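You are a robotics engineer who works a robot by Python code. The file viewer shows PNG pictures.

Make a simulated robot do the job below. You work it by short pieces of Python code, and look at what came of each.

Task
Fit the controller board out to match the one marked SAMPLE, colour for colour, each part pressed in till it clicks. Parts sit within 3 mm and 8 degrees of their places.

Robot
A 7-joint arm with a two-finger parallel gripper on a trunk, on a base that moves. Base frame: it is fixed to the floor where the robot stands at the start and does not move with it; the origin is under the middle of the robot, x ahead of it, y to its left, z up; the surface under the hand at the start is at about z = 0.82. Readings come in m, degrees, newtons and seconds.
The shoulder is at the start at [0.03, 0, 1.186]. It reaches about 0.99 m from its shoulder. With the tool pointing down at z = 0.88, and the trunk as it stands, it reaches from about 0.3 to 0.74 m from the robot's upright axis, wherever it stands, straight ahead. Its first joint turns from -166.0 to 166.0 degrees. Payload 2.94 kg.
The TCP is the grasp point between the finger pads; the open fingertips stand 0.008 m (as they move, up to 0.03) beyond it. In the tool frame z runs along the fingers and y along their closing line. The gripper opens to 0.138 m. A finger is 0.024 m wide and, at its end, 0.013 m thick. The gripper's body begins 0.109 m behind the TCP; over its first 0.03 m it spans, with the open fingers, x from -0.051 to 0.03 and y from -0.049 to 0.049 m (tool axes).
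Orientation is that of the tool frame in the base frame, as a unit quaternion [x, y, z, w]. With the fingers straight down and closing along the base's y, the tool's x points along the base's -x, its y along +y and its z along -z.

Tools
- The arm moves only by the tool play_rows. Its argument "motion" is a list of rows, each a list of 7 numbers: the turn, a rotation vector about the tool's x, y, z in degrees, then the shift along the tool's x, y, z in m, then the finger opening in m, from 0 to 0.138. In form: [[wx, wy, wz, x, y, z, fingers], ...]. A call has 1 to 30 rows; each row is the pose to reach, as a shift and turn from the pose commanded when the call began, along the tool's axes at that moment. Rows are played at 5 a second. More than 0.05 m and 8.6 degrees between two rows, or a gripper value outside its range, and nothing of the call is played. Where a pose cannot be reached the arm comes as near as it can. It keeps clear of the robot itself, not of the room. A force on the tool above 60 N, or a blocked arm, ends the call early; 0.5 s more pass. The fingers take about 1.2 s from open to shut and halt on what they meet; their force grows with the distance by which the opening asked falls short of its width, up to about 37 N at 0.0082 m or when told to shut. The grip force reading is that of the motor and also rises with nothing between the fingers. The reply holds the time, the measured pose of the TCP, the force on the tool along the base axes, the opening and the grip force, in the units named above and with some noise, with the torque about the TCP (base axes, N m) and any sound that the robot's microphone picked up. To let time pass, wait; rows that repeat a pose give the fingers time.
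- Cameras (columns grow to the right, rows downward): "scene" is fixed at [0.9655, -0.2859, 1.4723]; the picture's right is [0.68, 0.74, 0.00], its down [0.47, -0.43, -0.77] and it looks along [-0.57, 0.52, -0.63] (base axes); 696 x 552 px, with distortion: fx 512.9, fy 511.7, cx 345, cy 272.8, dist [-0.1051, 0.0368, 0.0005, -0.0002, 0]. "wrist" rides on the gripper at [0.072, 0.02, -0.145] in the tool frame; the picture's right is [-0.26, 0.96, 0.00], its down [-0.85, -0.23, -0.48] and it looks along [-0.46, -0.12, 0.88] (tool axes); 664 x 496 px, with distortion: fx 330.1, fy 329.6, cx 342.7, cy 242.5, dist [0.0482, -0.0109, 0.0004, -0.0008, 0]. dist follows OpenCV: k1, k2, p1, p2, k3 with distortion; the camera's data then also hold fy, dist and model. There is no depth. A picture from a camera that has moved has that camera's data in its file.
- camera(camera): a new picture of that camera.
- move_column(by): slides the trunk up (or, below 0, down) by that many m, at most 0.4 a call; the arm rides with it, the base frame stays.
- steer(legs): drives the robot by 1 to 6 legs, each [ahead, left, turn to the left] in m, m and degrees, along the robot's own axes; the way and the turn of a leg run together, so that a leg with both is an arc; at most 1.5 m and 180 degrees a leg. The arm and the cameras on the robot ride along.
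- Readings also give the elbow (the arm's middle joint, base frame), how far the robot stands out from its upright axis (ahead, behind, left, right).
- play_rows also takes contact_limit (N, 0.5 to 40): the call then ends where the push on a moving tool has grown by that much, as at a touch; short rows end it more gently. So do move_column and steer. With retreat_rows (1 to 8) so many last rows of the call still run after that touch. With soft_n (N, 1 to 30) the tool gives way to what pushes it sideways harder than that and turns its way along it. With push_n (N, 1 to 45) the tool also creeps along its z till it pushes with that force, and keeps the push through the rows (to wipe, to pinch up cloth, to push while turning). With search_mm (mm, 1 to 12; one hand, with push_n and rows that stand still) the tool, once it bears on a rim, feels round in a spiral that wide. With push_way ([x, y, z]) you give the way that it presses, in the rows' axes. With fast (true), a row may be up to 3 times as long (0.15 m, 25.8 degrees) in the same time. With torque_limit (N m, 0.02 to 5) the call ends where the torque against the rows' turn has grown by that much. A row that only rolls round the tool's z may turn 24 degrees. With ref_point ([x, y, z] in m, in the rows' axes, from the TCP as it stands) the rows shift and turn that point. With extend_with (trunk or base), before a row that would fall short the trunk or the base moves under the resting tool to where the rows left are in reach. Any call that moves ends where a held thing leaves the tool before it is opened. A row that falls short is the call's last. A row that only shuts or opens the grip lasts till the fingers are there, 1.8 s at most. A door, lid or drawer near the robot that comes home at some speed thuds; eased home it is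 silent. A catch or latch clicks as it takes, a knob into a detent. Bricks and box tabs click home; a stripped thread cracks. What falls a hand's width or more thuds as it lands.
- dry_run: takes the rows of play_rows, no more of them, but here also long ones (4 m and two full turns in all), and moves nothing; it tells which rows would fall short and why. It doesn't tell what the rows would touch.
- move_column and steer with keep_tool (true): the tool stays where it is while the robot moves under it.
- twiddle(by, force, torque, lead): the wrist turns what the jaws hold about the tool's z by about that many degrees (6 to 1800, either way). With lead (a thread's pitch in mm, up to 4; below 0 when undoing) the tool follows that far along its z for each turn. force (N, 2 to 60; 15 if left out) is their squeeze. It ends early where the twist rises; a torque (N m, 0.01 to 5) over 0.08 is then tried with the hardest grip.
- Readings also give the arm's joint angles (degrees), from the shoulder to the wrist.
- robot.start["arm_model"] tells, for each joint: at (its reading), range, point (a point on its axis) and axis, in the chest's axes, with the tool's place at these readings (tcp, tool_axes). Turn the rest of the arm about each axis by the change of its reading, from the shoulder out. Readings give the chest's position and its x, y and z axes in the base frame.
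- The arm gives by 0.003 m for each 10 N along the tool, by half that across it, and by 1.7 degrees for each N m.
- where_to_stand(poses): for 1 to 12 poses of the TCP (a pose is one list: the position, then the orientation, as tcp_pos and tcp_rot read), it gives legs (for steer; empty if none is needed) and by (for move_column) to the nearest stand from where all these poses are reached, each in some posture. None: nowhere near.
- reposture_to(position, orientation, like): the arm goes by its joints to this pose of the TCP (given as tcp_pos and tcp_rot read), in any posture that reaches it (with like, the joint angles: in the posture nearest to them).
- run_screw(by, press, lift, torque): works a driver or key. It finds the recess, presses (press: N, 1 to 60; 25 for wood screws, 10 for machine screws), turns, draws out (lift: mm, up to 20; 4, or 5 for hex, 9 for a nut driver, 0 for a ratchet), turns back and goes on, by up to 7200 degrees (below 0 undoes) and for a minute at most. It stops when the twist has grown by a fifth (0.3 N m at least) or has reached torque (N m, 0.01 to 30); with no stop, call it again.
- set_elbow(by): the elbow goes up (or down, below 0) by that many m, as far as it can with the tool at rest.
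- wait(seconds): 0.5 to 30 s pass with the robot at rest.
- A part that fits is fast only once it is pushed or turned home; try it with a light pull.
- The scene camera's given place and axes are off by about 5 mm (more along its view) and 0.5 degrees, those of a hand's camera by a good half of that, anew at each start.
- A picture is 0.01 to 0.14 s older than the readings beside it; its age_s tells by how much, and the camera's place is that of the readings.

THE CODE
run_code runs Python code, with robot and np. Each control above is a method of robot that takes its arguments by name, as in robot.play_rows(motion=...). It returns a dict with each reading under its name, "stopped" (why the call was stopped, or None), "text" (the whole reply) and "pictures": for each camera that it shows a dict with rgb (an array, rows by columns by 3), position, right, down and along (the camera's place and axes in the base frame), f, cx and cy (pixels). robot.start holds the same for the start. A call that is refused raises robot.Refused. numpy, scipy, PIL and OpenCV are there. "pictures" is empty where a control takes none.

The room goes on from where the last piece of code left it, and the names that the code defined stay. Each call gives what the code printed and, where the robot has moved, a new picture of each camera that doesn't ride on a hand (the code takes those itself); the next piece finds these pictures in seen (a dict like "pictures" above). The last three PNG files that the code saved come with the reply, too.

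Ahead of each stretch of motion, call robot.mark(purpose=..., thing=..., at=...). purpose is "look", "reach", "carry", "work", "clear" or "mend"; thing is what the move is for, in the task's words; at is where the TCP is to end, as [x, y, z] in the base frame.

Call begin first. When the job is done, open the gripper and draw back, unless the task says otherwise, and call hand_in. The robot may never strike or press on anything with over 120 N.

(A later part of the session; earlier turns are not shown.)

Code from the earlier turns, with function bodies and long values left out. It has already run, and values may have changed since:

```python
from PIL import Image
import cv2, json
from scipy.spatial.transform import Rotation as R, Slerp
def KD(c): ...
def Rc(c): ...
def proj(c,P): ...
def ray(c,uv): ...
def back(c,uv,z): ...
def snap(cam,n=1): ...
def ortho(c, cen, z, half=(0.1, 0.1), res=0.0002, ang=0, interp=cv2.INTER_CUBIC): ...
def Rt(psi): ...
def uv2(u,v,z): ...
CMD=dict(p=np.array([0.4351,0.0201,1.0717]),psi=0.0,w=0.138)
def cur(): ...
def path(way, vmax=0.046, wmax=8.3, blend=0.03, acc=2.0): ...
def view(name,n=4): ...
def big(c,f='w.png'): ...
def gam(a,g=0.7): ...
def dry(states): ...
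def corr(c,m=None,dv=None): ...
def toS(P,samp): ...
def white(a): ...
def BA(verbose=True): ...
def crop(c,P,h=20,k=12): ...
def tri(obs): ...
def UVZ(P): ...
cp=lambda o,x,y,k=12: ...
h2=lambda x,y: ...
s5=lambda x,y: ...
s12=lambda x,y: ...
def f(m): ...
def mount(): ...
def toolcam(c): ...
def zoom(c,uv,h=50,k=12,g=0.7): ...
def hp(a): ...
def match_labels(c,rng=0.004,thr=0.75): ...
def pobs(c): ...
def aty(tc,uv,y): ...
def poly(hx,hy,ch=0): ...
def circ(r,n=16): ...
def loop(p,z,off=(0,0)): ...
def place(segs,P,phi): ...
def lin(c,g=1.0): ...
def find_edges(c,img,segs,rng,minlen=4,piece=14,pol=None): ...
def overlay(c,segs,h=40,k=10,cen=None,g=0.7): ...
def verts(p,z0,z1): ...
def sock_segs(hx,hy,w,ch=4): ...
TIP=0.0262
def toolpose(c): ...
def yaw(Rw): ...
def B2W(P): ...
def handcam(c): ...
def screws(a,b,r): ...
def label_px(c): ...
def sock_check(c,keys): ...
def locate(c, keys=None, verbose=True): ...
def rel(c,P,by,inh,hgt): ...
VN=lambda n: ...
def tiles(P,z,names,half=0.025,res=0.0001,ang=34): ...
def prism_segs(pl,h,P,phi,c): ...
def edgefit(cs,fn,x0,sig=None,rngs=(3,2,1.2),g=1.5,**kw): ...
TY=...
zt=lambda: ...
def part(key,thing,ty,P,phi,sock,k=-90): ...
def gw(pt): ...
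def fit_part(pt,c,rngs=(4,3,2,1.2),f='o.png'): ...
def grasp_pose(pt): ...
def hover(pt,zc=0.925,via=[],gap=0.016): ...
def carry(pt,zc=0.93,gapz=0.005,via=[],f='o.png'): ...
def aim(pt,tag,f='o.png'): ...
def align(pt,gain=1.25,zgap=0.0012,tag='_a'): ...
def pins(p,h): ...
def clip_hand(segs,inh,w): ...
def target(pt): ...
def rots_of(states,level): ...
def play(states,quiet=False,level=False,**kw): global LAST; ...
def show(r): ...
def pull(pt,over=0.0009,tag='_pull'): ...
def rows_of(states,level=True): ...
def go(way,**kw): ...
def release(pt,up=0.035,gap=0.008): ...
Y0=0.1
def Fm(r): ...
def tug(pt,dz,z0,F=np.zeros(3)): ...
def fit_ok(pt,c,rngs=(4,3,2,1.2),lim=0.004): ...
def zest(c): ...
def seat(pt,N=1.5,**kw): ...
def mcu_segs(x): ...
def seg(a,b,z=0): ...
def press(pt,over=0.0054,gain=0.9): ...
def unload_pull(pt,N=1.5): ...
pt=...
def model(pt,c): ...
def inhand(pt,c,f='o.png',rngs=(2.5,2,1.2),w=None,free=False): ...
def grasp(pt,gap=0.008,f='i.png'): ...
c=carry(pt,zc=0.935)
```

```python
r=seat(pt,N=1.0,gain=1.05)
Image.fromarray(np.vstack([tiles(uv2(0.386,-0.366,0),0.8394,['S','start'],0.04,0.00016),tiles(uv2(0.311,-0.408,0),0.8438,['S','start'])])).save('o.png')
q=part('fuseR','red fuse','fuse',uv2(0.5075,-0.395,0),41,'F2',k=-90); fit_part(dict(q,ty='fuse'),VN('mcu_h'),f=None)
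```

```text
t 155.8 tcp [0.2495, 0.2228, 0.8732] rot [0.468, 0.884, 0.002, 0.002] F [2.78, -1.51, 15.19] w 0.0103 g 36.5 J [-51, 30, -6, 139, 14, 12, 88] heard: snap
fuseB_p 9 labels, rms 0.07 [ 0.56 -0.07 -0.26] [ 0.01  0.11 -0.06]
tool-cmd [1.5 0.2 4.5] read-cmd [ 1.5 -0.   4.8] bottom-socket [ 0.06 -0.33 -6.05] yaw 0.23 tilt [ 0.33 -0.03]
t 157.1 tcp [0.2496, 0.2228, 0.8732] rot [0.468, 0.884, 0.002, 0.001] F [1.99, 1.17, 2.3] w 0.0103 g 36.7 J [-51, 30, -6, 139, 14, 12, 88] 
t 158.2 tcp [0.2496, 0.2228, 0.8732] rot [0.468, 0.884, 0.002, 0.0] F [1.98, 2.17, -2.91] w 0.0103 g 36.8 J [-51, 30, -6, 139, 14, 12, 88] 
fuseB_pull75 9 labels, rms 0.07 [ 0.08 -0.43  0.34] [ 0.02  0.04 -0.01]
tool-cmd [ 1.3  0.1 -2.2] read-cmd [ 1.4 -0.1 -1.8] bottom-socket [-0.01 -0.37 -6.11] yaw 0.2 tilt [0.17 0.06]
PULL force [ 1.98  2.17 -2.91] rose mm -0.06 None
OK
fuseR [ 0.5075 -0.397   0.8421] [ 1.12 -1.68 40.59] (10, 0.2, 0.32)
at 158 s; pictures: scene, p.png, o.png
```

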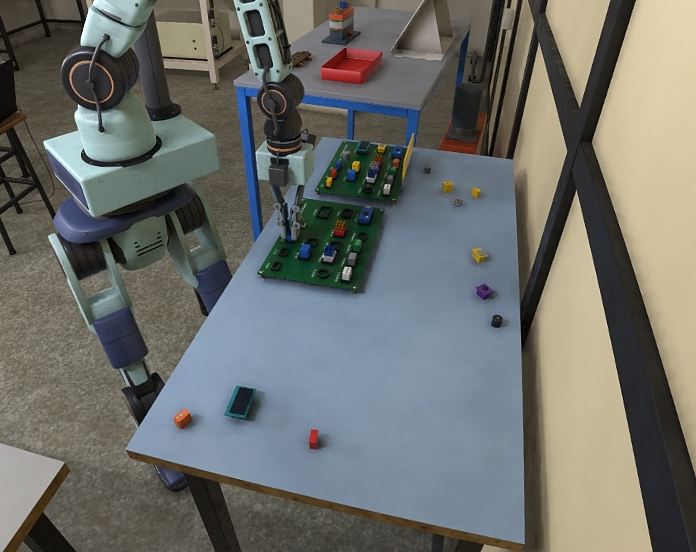

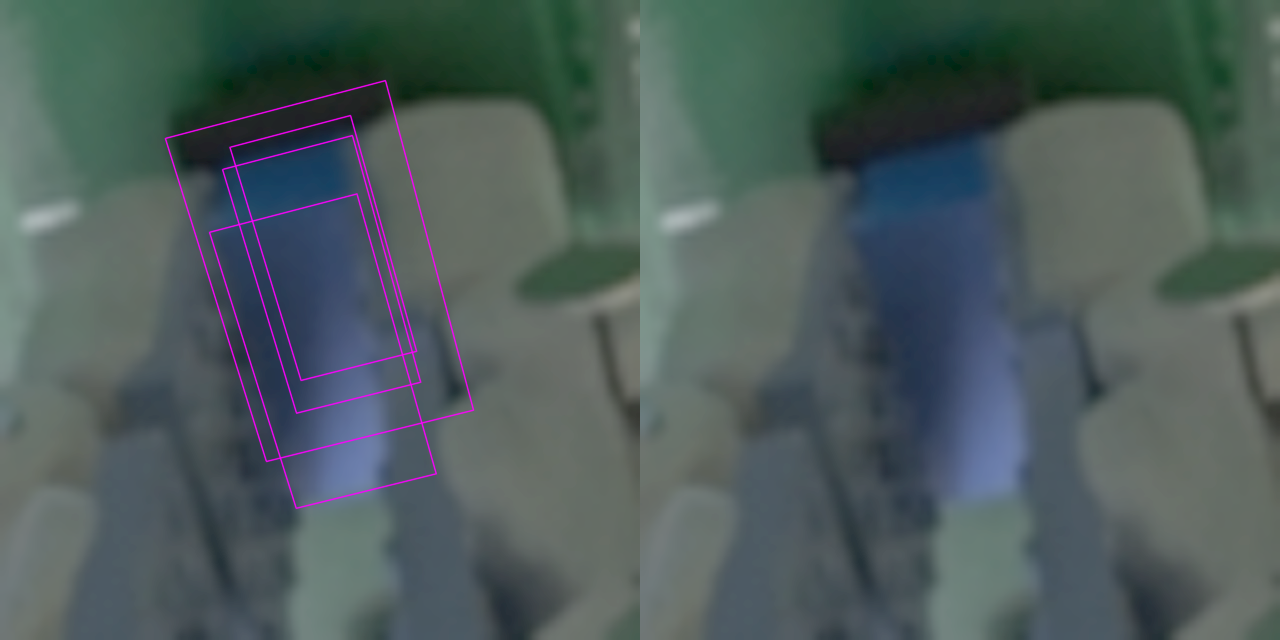

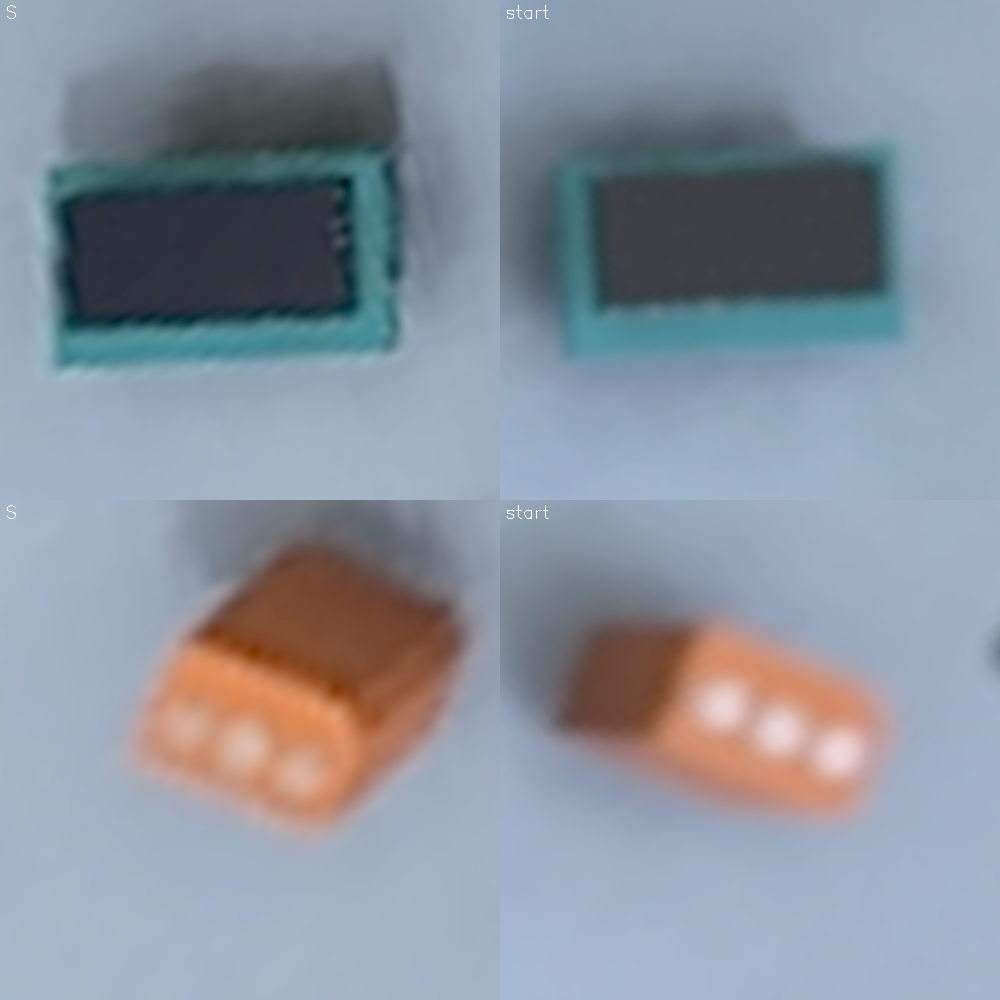

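```python
release(pt)
pt=part('fuseR','red fuse','fuse',uv2(0.5075,-0.3965,0),40.6,'F2',k=-90)
c=hover(pt,zc=0.93); fit_part(pt,c,(3,2,1.2),f='h.png'); big(c)
P,by=target(pt); print(dry([np.r_[P[:2],0.93,-56,0.01],np.r_[P[:2],0.865,-56,0.01]])['text'])
```

```text
t 160.1 tcp [0.2485, 0.2232, 0.9074] rot [0.468, 0.884, 0.001, 0.001] F [0.8, -0.2, 0.6] w 0.0188 g 0.1 J [-54, 24, -10, 139, 12, 18, 90] 
t 163.4 tcp [0.6429, -0.0424, 0.8858] rot [0.419, 0.908, -0.001, -0.001] F [0.1, 0.5, -0.2] w 0.025 g 0.1 J [-1, 58, -9, 72, 10, 52, 40] 
fuseR [ 0.5085 -0.3952  0.8421] [ 0.09  1.58 40.3 ] (7, 0.07, 1.17)
every row is in reach
at 163 s; pictures: scene, h.png, w.png
```

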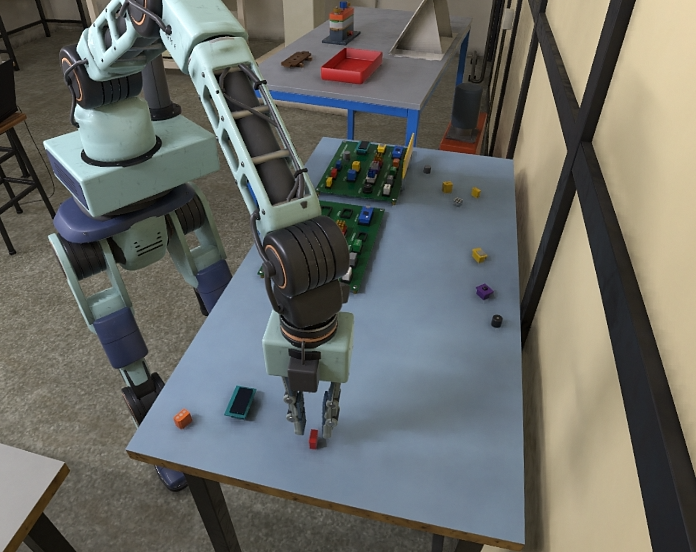

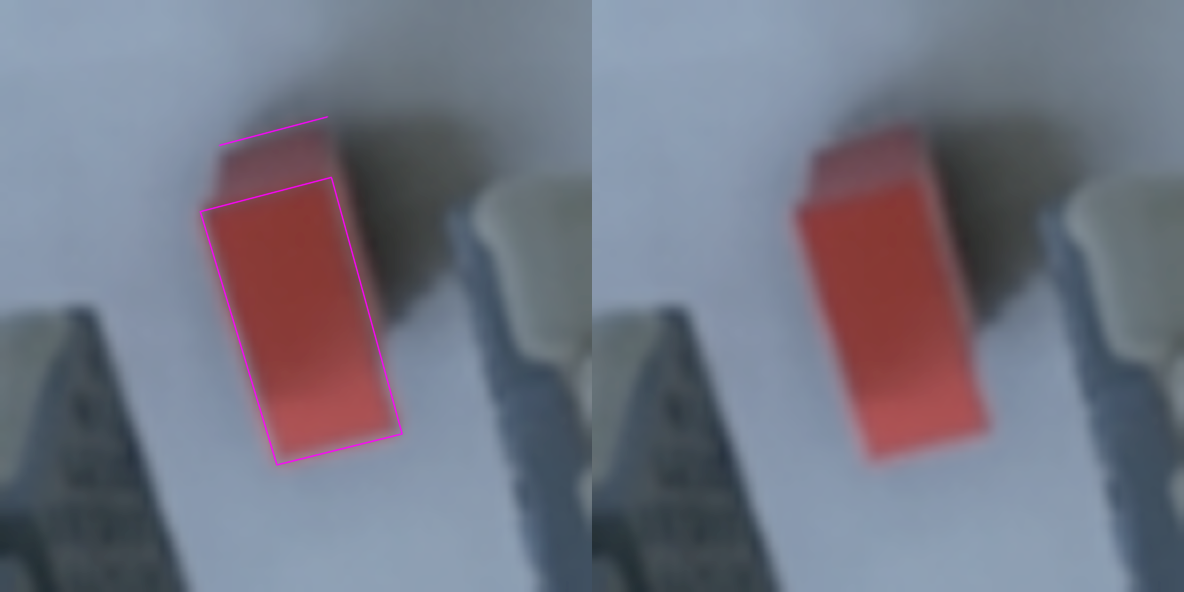

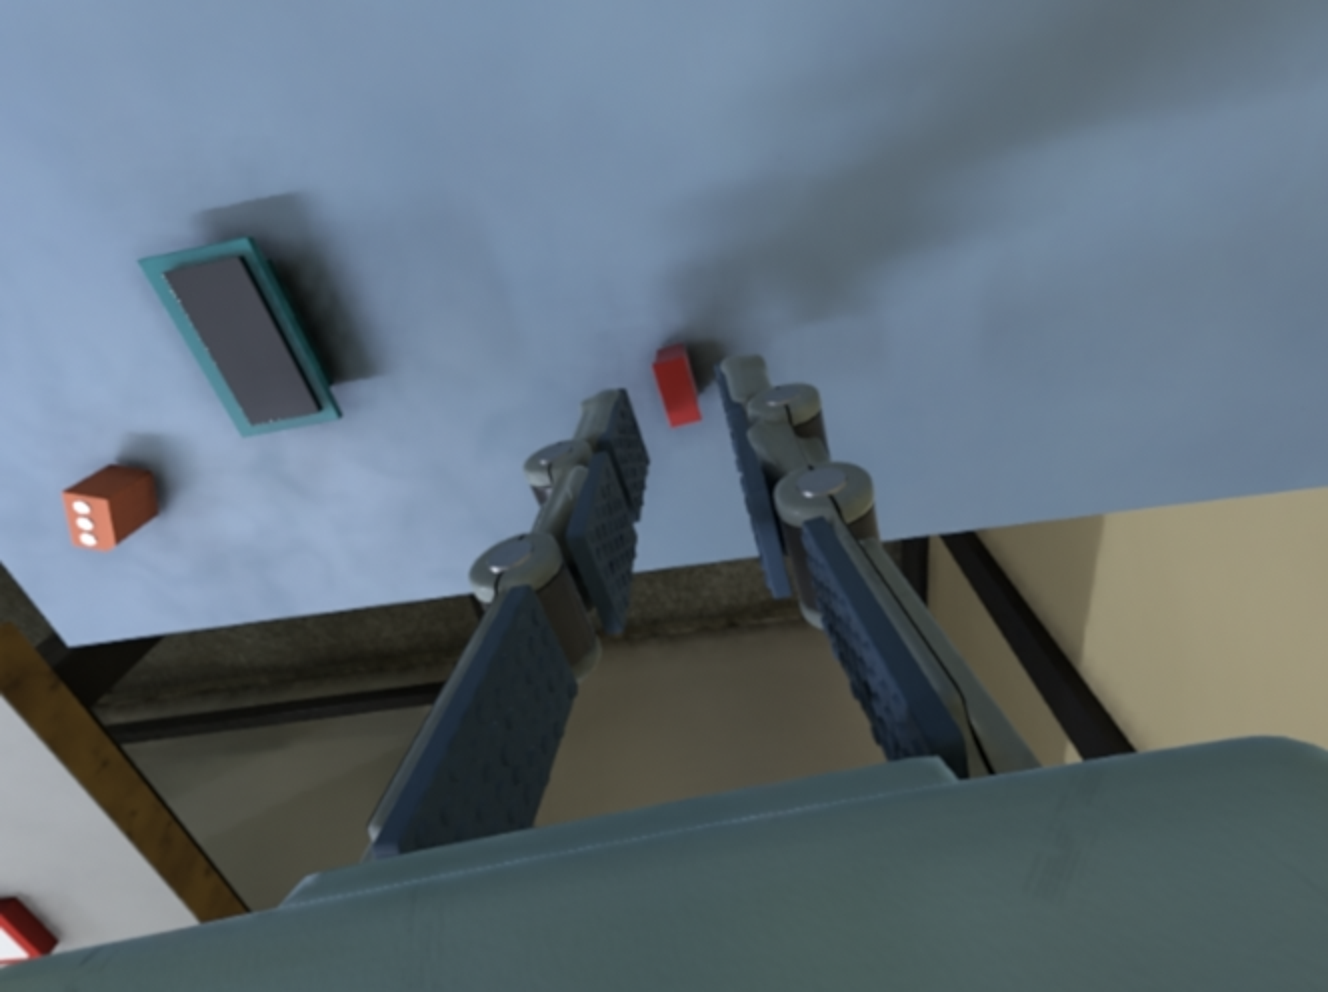

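```python
grasp(pt)
c=carry(pt,zc=0.928)
```

```text
t 164.4 tcp [0.6431, -0.0435, 0.8589] rot [0.419, 0.908, -0.001, -0.001] F [0.5, 0.7, -0.2] w 0.019 g 0.0 J [-1, 60, -9, 71, 10, 49, 39] 
in hand [0.29, -0.33, -16.74, 90.54] (7, 0.1, 0.46)
t 165.2 tcp [0.6429, -0.0434, 0.8589] rot [0.417, 0.909, -0.001, 0.0] F [0.2, -0.09, -0.08] w 0.0099 g 36.6 J [-1, 60, -9, 71, 10, 49, 39] 
in hand [1.15, 0.1, -16.74, 90.0] (2, 0.1, 0.13)
t 168.6 tcp [0.2727, 0.1862, 0.8817] rot [0.468, 0.884, 0.0, -0.002] F [-0.7, 0.5, 0.5] w 0.0099 g 36.8 J [-44, 28, -7, 140, 16, 13, 78] 
fuseR_s 8 labels, rms 0.05 [-0.55 -1.26 -0.33] [-0.07  0.05 -0.05]
tool-cmd [ 0.2  1.3 -1.9] read-cmd [-1.3  0.5 -1.7] bottom-socket [0.16 1.41 3.1 ] yaw 0.04 tilt [-0.11  0.23]
at 169 s; pictures: scene, g.png, i.png, o.png
```

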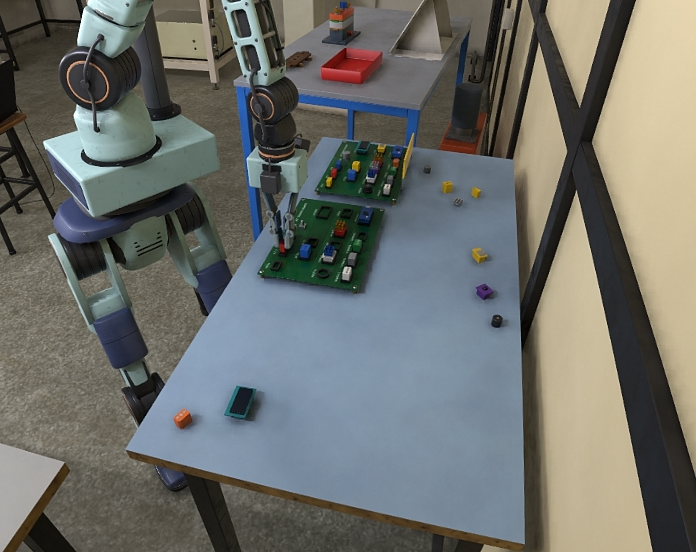

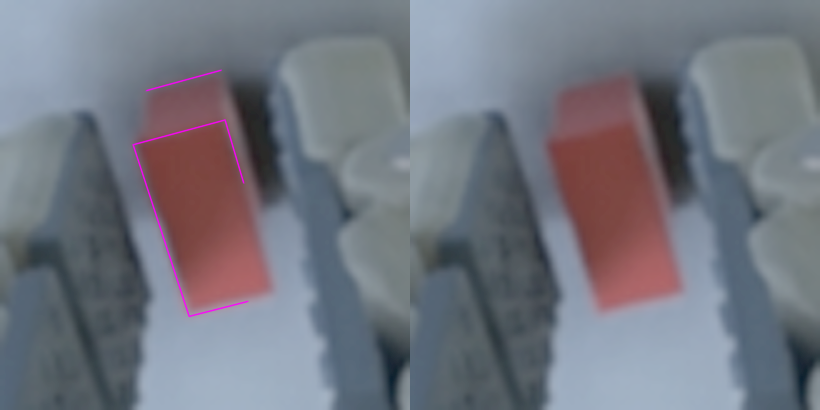

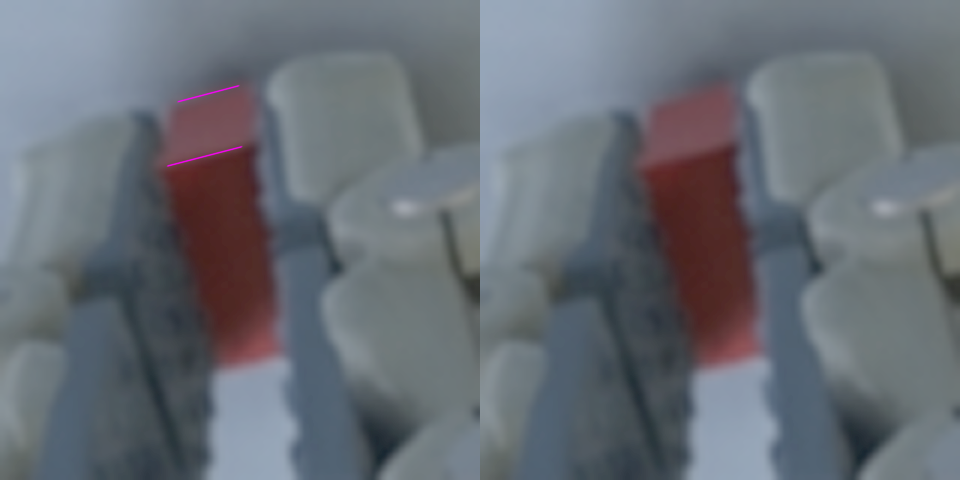

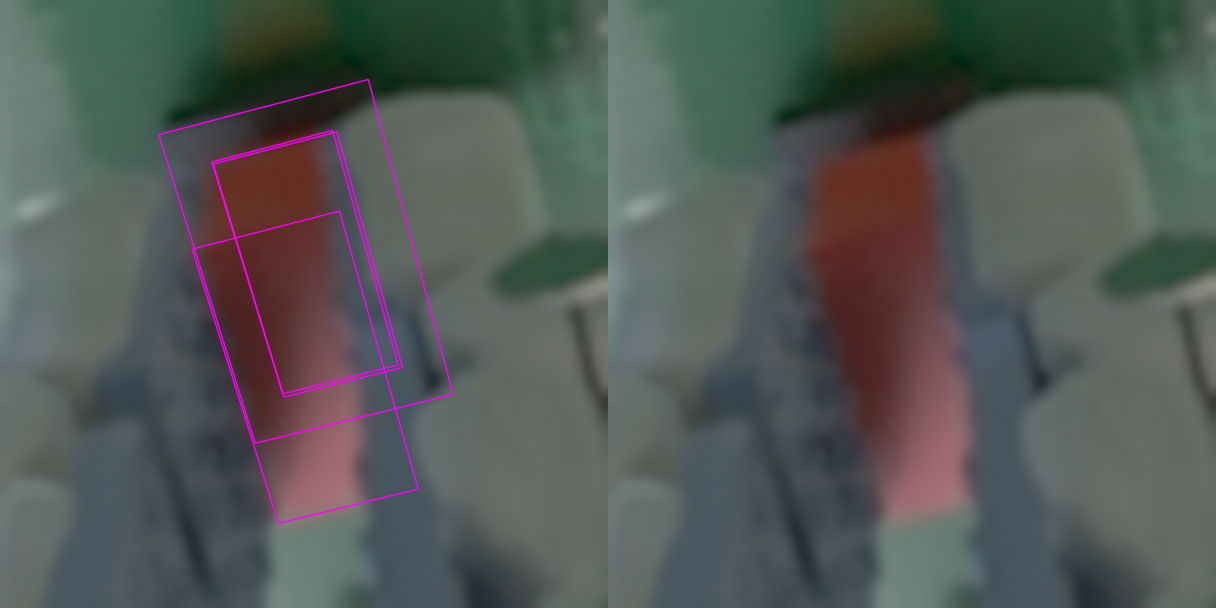

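```python
r=seat(pt,N=1.0,gain=1.0)
if pt['ok']:
    release(pt)
    pt=part('disp','display','disp',uv2(0.386,-0.363,0),37,'disp',k=-90); fit_part(pt,VN('fuseR_h'),(4,3,2),f=None)
    c=hover(pt,zc=0.92); fit_part(pt,c,(3,2,1.2),f='h.png'); big(c)
```

```text
t 170.8 tcp [0.274, 0.1864, 0.873] rot [0.469, 0.883, 0.002, -0.001] F [-1.47, -0.72, 18.54] w 0.0099 g 36.6 J [-43, 30, -6, 140, 16, 11, 77] heard: snap
fuseR_p 8 labels, rms 0.06 [-0.34 -0.77 -0.59] [-0.04  0.1  -0.08]
tool-cmd [0.2 1.3 5.2] read-cmd [0.1 1.4 5.2] bottom-socket [ 0.18 -0.05 -5.43] yaw 0.04 tilt [0.19 0.15]
t 172.1 tcp [0.274, 0.1863, 0.873] rot [0.467, 0.884, 0.002, 0.0] F [-1.63, 1.86, -0.26] w 0.0099 g 37.1 J [-43, 30, -6, 140, 16, 11, 77] 
t 173.0 tcp [0.274, 0.1863, 0.873] rot [0.469, 0.883, 0.001, -0.002] F [-1.61, 2.36, -3.19] w 0.0099 g 37.0 J [-43, 30, -6, 140, 16, 11, 77] 
fuseR_pull81 8 labels, rms 0.06 [-0.22 -0.83 -0.58] [-0.04  0.08 -0.08]
tool-cmd [ 0.2  1.  -1.2] read-cmd [ 0.1  1.  -1.2] bottom-socket [ 0.05 -0.07 -5.43] yaw 0.13 tilt [0.05 0.17]
PULL force [-1.61  2.36 -3.19] rose mm 0.0 None
OK
t 174.9 tcp [0.2742, 0.1841, 0.9073] rot [0.469, 0.883, 0.001, -0.001] F [0.4, -0.8, -1.0] w 0.0175 g 0.1 J [-47, 23, -10, 140, 14, 17, 80] 
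disp [ 0.3869 -0.3632  0.8394] [ 0.89  0.34 36.97] (22, 0.2, 1.25)
t 177.7 tcp [0.5258, -0.0836, 0.8824] rot [0.446, 0.895, 0.0, 0.0] F [-0.4, -0.6, -0.3] w 0.0467 g 0.0 J [2, 44, -10, 101, 12, 35, 34] 
disp [ 0.3858 -0.3625  0.8394] [-1.35e+00 -1.00e-02  3.69e+01] (20, 0.18, 0.58)
at 178 s; pictures: scene, p.png, h.png, w.png
```

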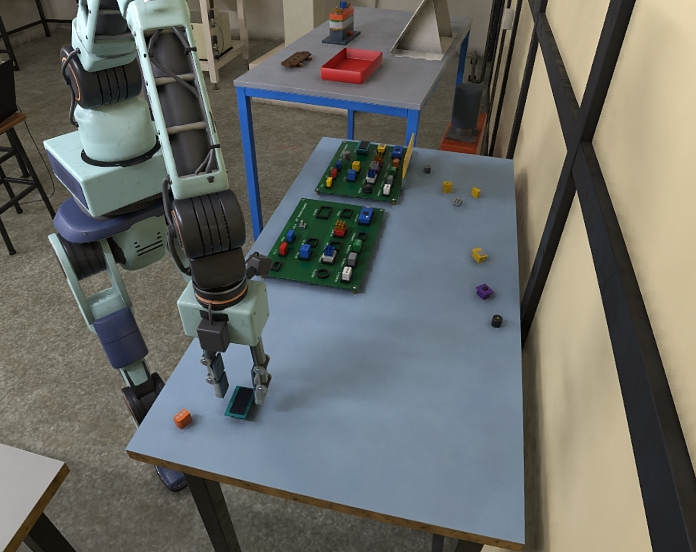

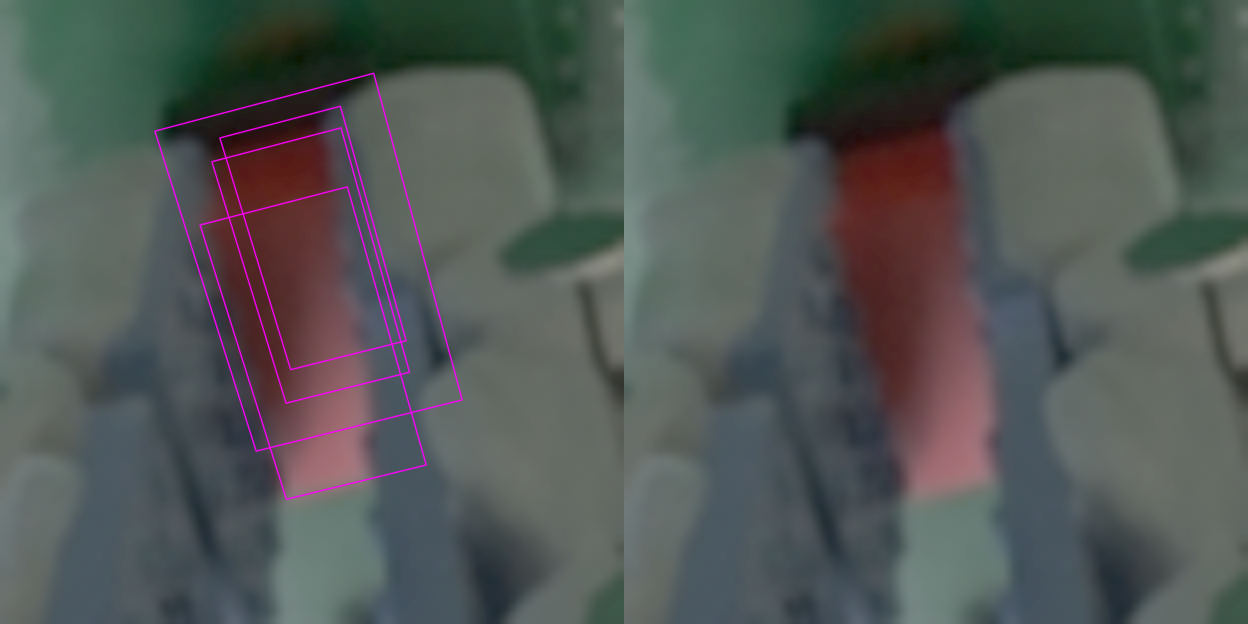

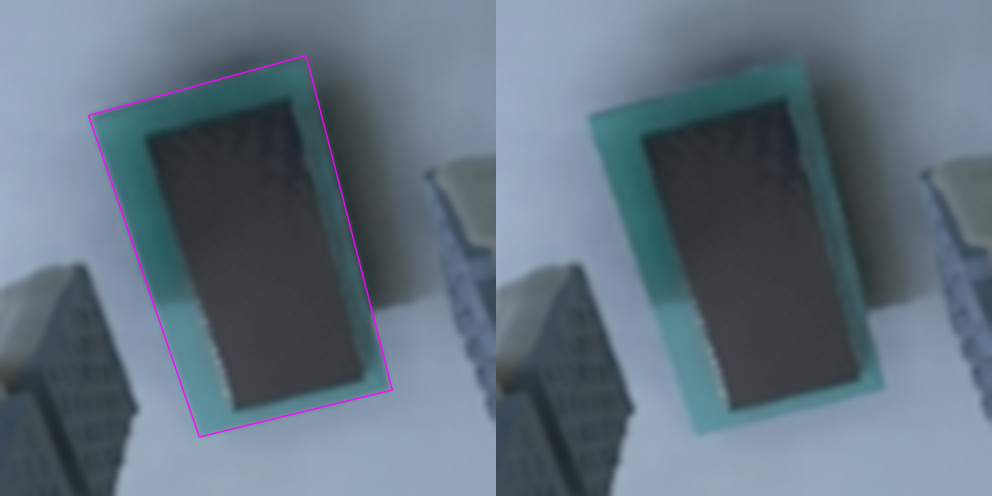

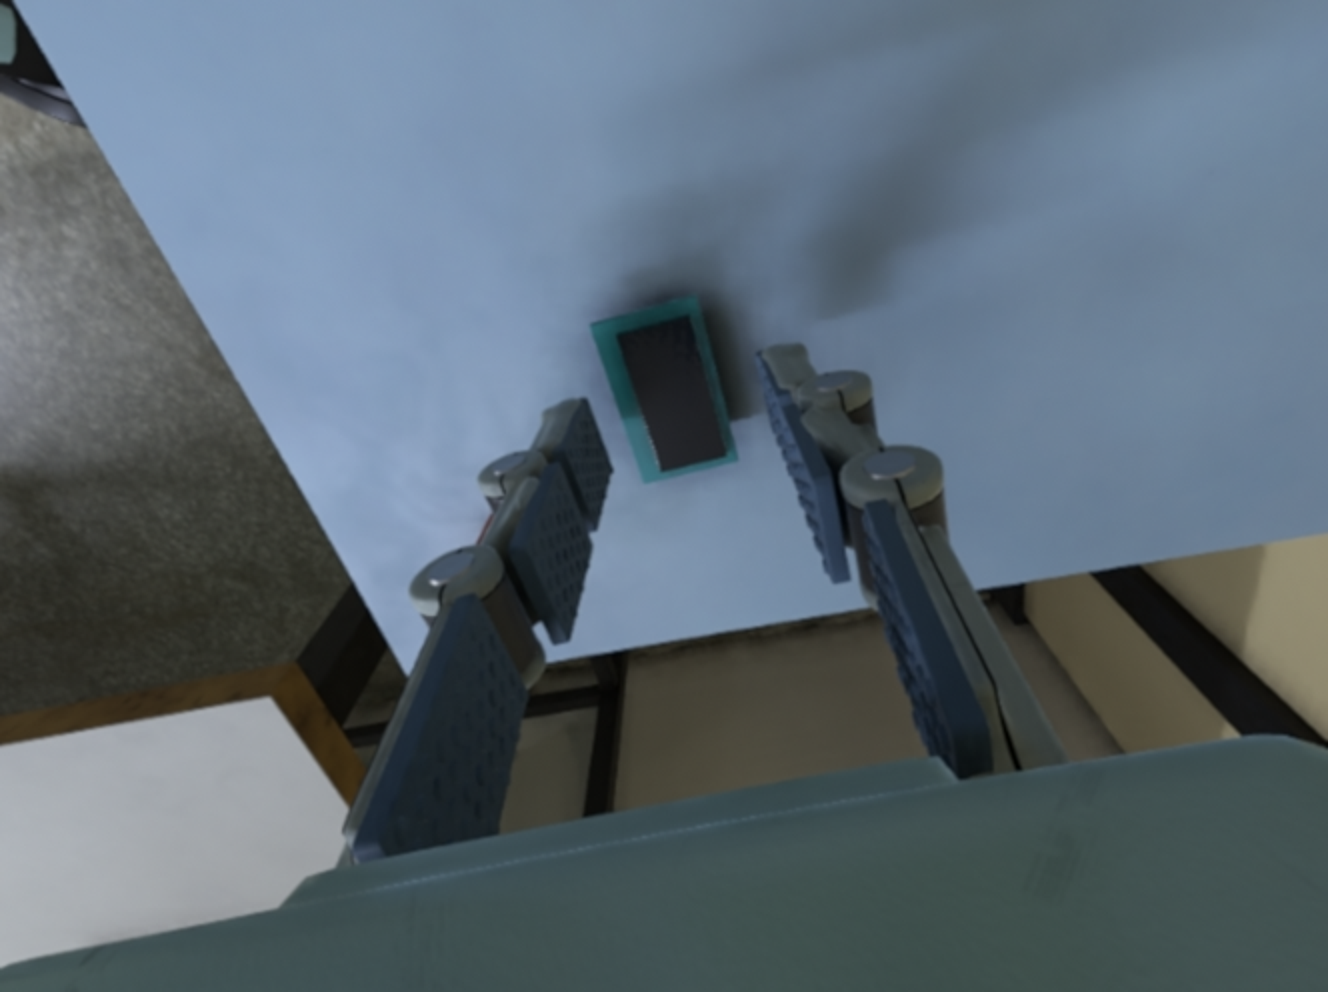

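```python
grasp(pt)
c=carry(pt,zc=0.928); big(c)
```

```text
t 178.8 tcp [0.5231, -0.0864, 0.8582] rot [0.446, 0.895, 0.0, 0.0] F [0.2, -0.4, -0.1] w 0.0413 g 0.0 J [3, 47, -9, 102, 12, 32, 34] 
in hand [0.45, 0.36, -18.73, 89.88] (23, 0.16, 0.95)
t 179.6 tcp [0.5232, -0.0862, 0.8582] rot [0.446, 0.895, 0.0, 0.0] F [0.02, -0.02, -0.21] w 0.0314 g 36.4 J [3, 47, -9, 102, 12, 32, 34] 
in hand [0.71, 0.22, -18.77, 89.87] (12, 0.12, 1.01)
t 183.4 tcp [0.2146, 0.3448, 0.8814] rot [0.468, 0.884, 0.002, -0.001] F [-0.9, 0.6, -1.2] w 0.0314 g 36.7 J [-70, 34, -10, 124, 15, 22, 104] 
disp_s 10 labels, rms 0.12 [ 0.3  -0.51 -0.35] [-0.02  0.03 -0.11]
tool-cmd [-0.1  0.8  0.1] read-cmd [-0.6  1.2 -1.3] bottom-socket [-0.09  0.87  5.12] yaw 0.09 tilt [0.05 0.14]
at 183 s; pictures: scene, i.png, o.png, w.png
```

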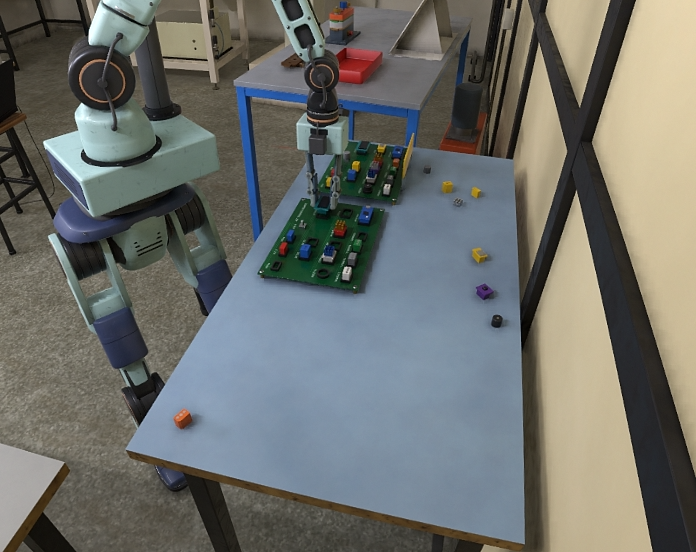

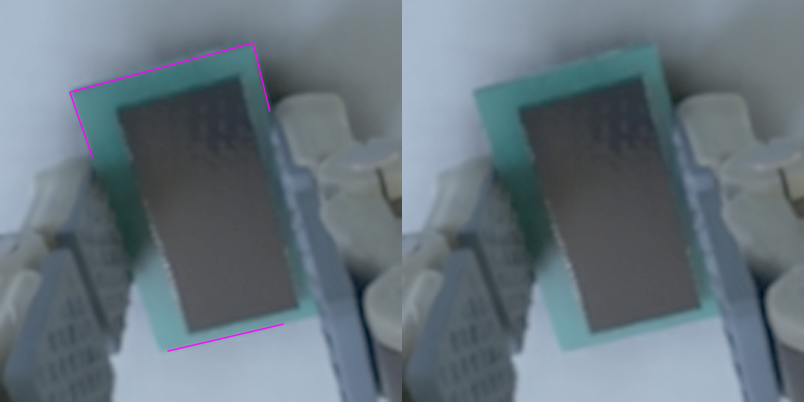

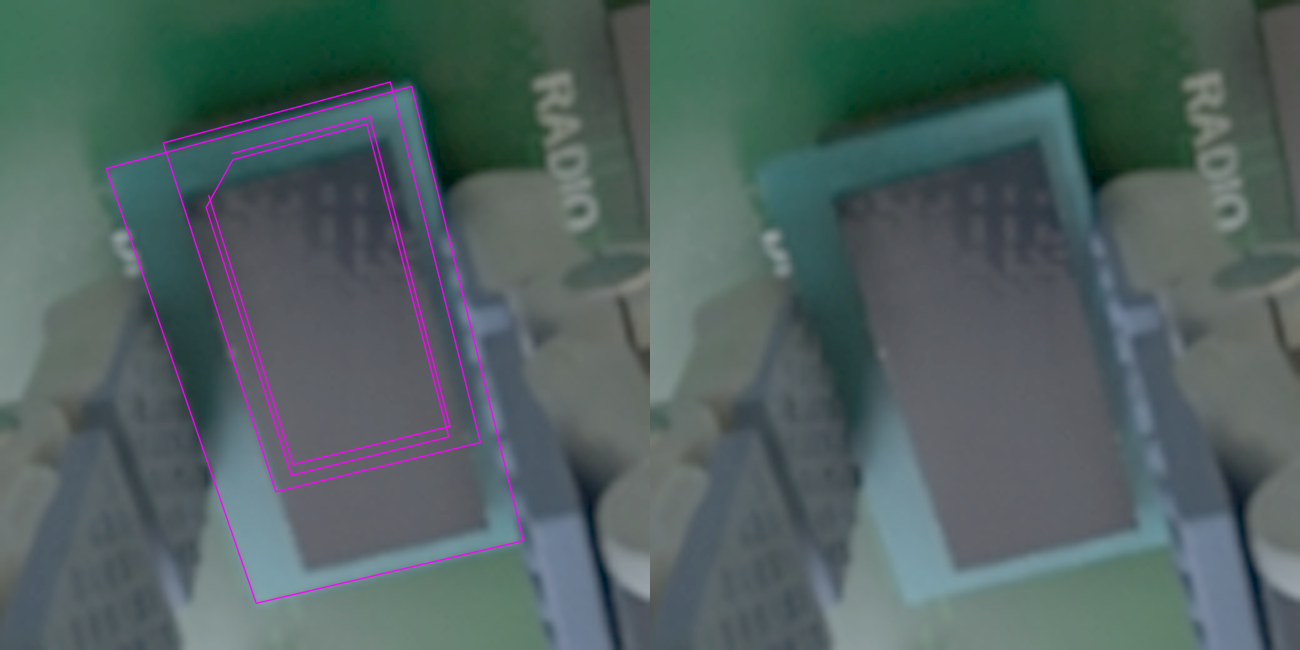

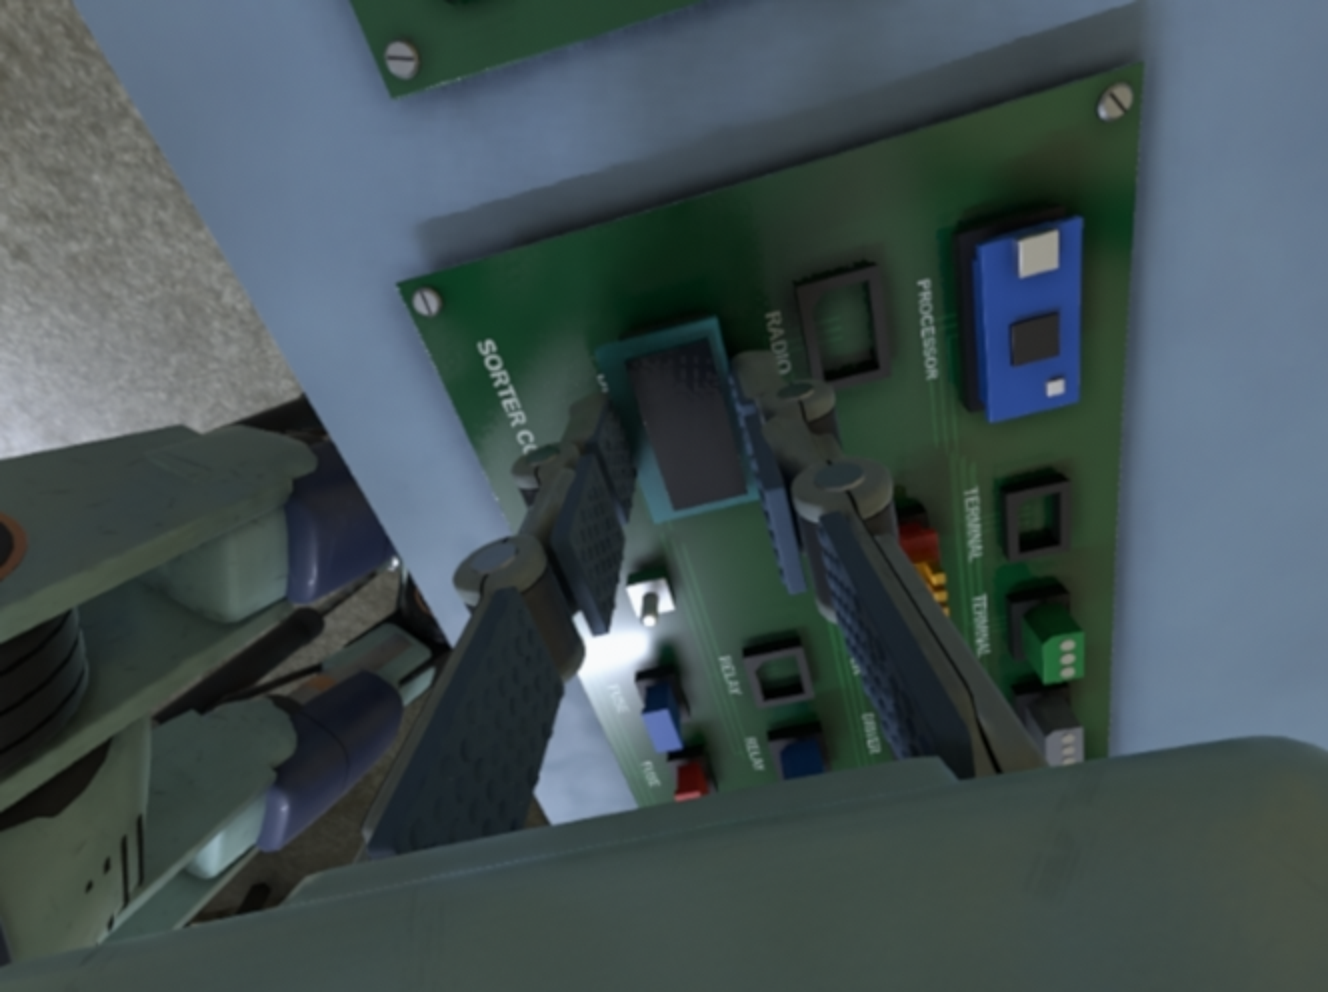

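```python
def go(way,**kw):
    st=path(way,**kw)
    while st:
        if len(st)>6:
            t=robot.dry_run(motion=rows_of(st[:30]))['text']
            if 'every row is in reach' not in t: raise RuntimeError(t)
        r=play(st[:30],level=True); st=st[30:]
        if r['stopped'] or r.get('heard'): raise RuntimeError('stopped: '+str(r['stopped'])+str(r.get('heard')))
    return r
r=seat(pt,N=1.0,gain=1.0)
if pt['ok']:
    release(pt)
    pt=part('termO','orange terminal','term',uv2(0.3125,-0.4095,0),192,'T1',k=-90); fit_part(pt,VN('fuseR_h'),(3,2),f=None)
    c=hover(pt,zc=0.925); fit_part(pt,c,(4,3,2,1.2),f='h.png'); big(c)
```

```text
t 185.5 tcp [0.2156, 0.3439, 0.872] rot [0.467, 0.884, 0.001, 0.0] F [-0.77, 2.37, 16.47] w 0.0314 g 37.0 J [-70, 36, -9, 124, 15, 21, 104] heard: snap
disp_p 6 labels, rms 0.09 [1.96 0.17 0.37] [-0.   -0.01  0.13]
tool-cmd [0.1 0.8 5.4] read-cmd [-0.4  0.8  5.5] bottom-socket [ 0.28 -0.07 -5.87] yaw 0.07 tilt [0.14 0.03]
t 186.8 tcp [0.2156, 0.3439, 0.872] rot [0.467, 0.884, 0.001, -0.001] F [-1.58, 2.09, 2.85] w 0.0314 g 36.8 J [-70, 36, -9, 124, 15, 21, 104] 
t 187.9 tcp [0.2156, 0.3439, 0.872] rot [0.467, 0.884, 0.001, -0.001] F [-0.44, 0.88, -2.86] w 0.0314 g 36.5 J [-70, 36, -9, 124, 15, 21, 104] 
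disp_pull87 6 labels, rms 0.1 [1.91 0.26 0.33] [0.02 0.   0.12]
tool-cmd [ 0.1  0.5 -1.9] read-cmd [-0.4  0.5 -1.7] bottom-socket [ 0.29 -0.06 -5.84] yaw 0.09 tilt [0.13 0.07]
PULL force [-0.44  0.88 -2.86] rose mm 0.03 None
OK
t 189.4 tcp [0.2164, 0.343, 0.9065] rot [0.467, 0.884, 0.001, -0.001] F [0.6, -0.2, 0.5] w 0.0396 g 0.1 J [-72, 30, -12, 125, 14, 26, 105] 
termO [ 0.3125 -0.409   0.8438] [ -0.24   0.45 181.94] (26, 0.55, 3.04)
t 193.9 tcp [0.4885, -0.1645, 0.8872] rot [0.72, -0.694, -0.001, 0.0] F [0.4, -0.3, 0.2] w 0.0302 g 0.1 J [38, 44, 23, 104, -27, 37, -90] 
termO [ 0.3118 -0.4082  0.8438] [ -1.05   0.26 188.92] (24, 0.34, 1.74)
at 194 s; pictures: scene, p.png, h.png, w.png
```

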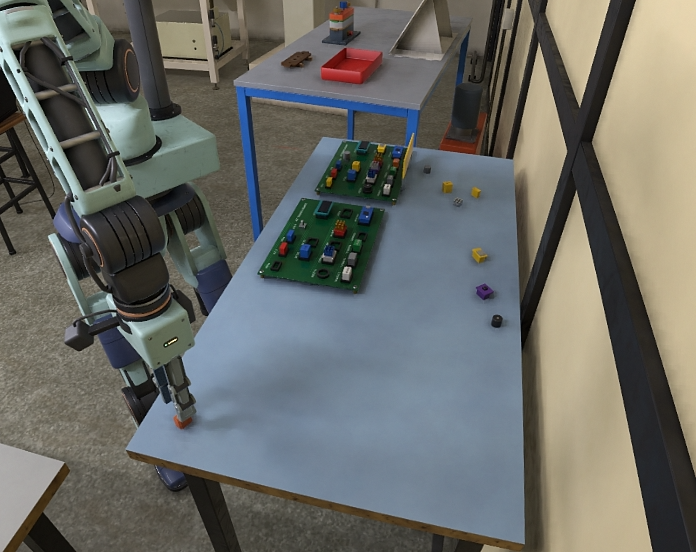

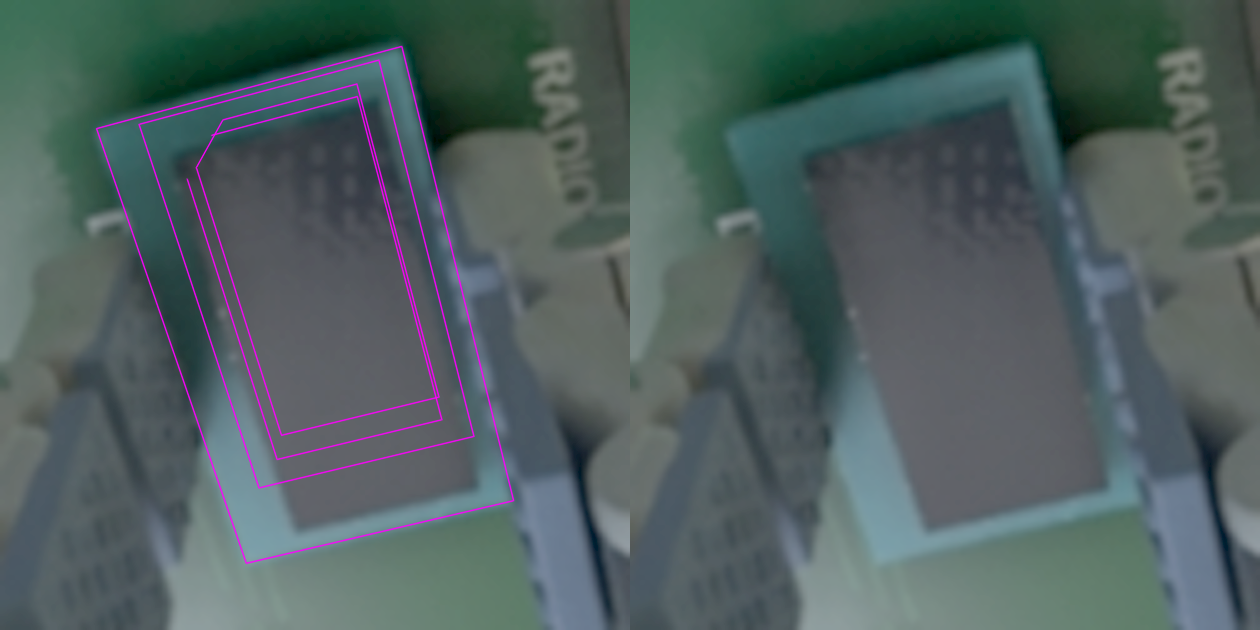

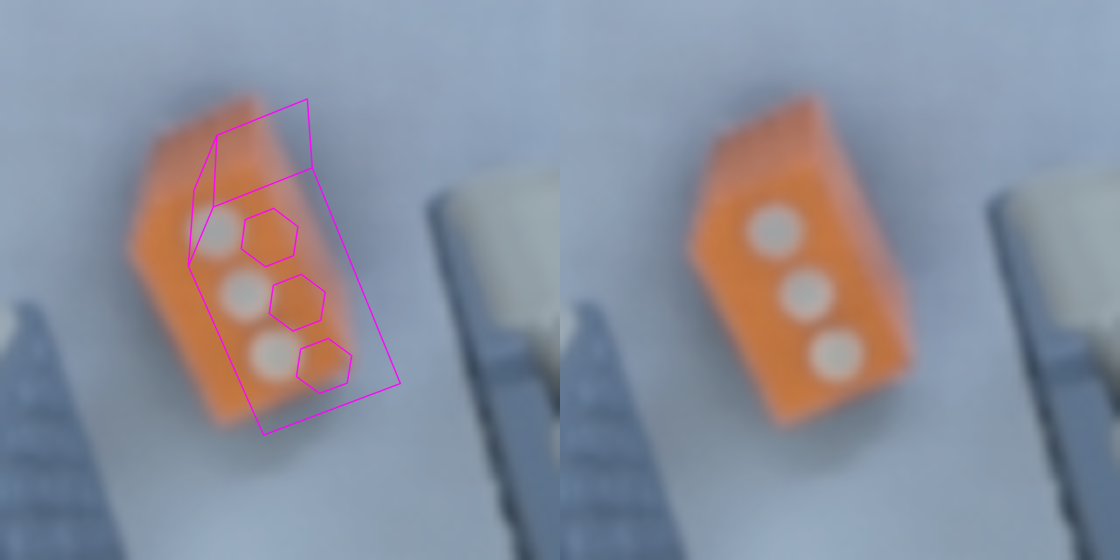

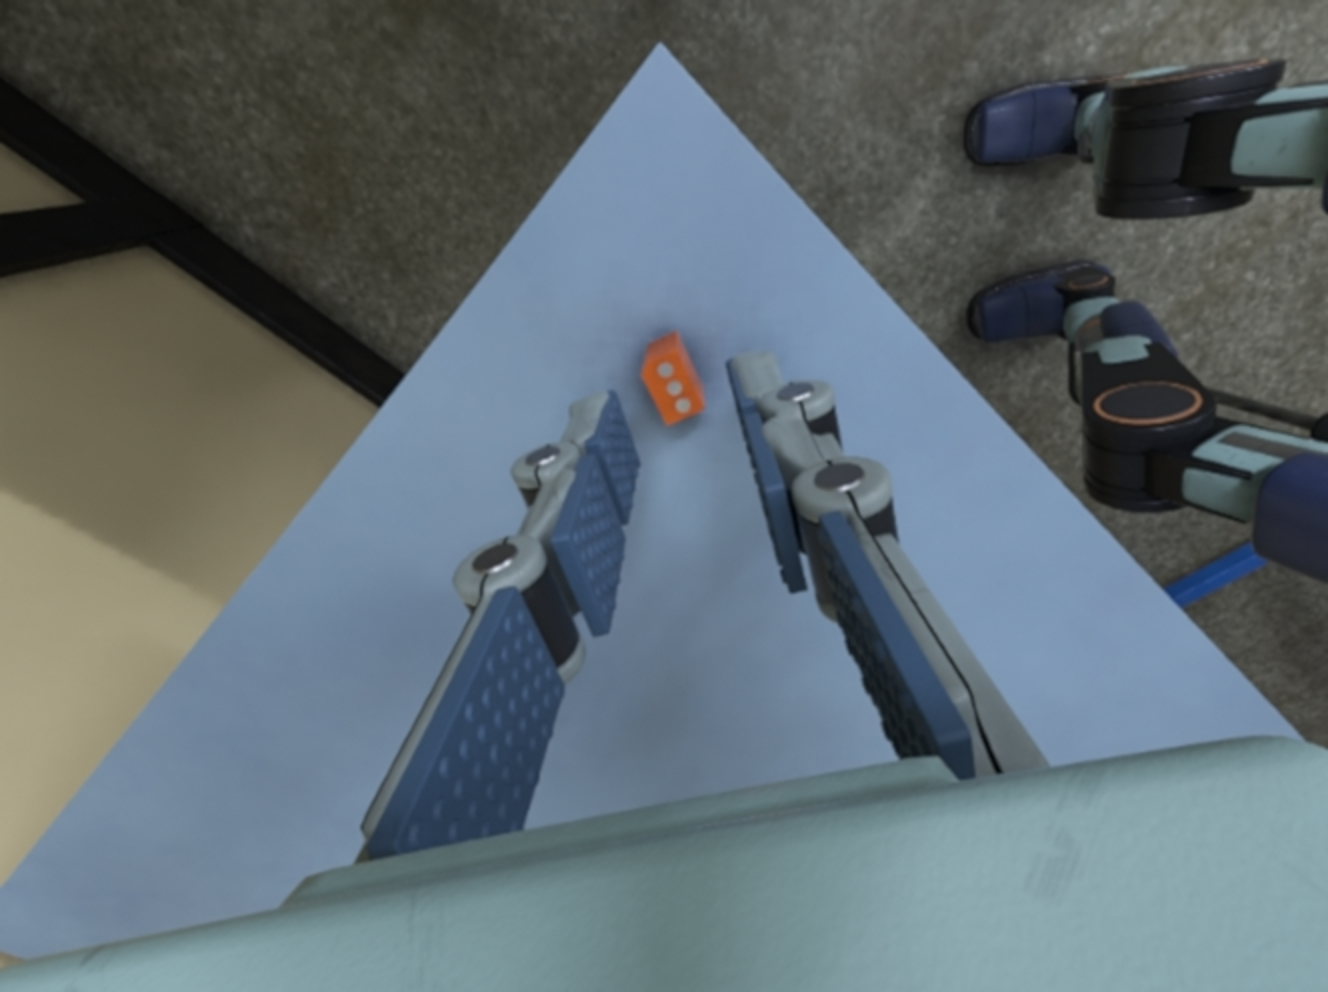

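```python
def coarse(cc,sg,P,phi,rng=6,angs=(-8,-4,0,4,8)):
    img=cv2.GaussianBlur(cc['rgb'].astype(np.float32),(0,0),0.6); gx=cv2.Sobel(img,cv2.CV_32F,1,0)/8; gy=cv2.Sobel(img,cv2.CV_32F,0,1)/8
    pts=[];dirs=[]
    for a,b in sg:
        n=max(2,int(np.linalg.norm(b-a)/0.001))
        for t in (np.arange(n)+.5)/n: pts.append([a+t*(b-a),a+(t+.01)*(b-a)])
    pts=np.array(pts); best=(-1,); g=np.arange(-rng,rng+.01,0.5); off=np.array([(x,y,0) for x in g for y in g])*1e-3
    for da in angs:
        q=place(pts,P,phi+da); uv=proj(cc,q); d=uv[:,1]-uv[:,0]; n=np.c_[-d[:,1],d[:,0]]/np.linalg.norm(d,axis=1)[:,None]
        uv=proj(cc,q[None,:,0]+off[:,None]).astype(np.float32)
        v=cv2.remap(gx,uv[...,0],uv[...,1],1)*n[None,:,0,None]+cv2.remap(gy,uv[...,0],uv[...,1],1)*n[None,:,1,None]
        sc=np.sqrt(np.linalg.norm(v,axis=2)).mean(1); i=sc.argmax()
        if sc[i]>best[0]: best=(sc[i],P+off[i],phi+da)
    return best[1:]
def find(pt,c,f='h.png',rng=6):
    cc=corr(c); pt['P'],pt['phi']=coarse(cc,model(pt,cc),pt['P'],pt['phi'],rng,(0,) if TY[pt['ty']].get('round') else (-6,-3,0,3,6)); return fit_part(pt,c,(1.8,1.2),f)
pt['phi']=192; find(pt,c);
```

```text
termO [ 0.3142 -0.4119  0.8438] [ 7.0000e-02 -2.5000e-01  1.9153e+02] (31, 0.18, 1.39)
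at 194 s; pictures: h.png
```

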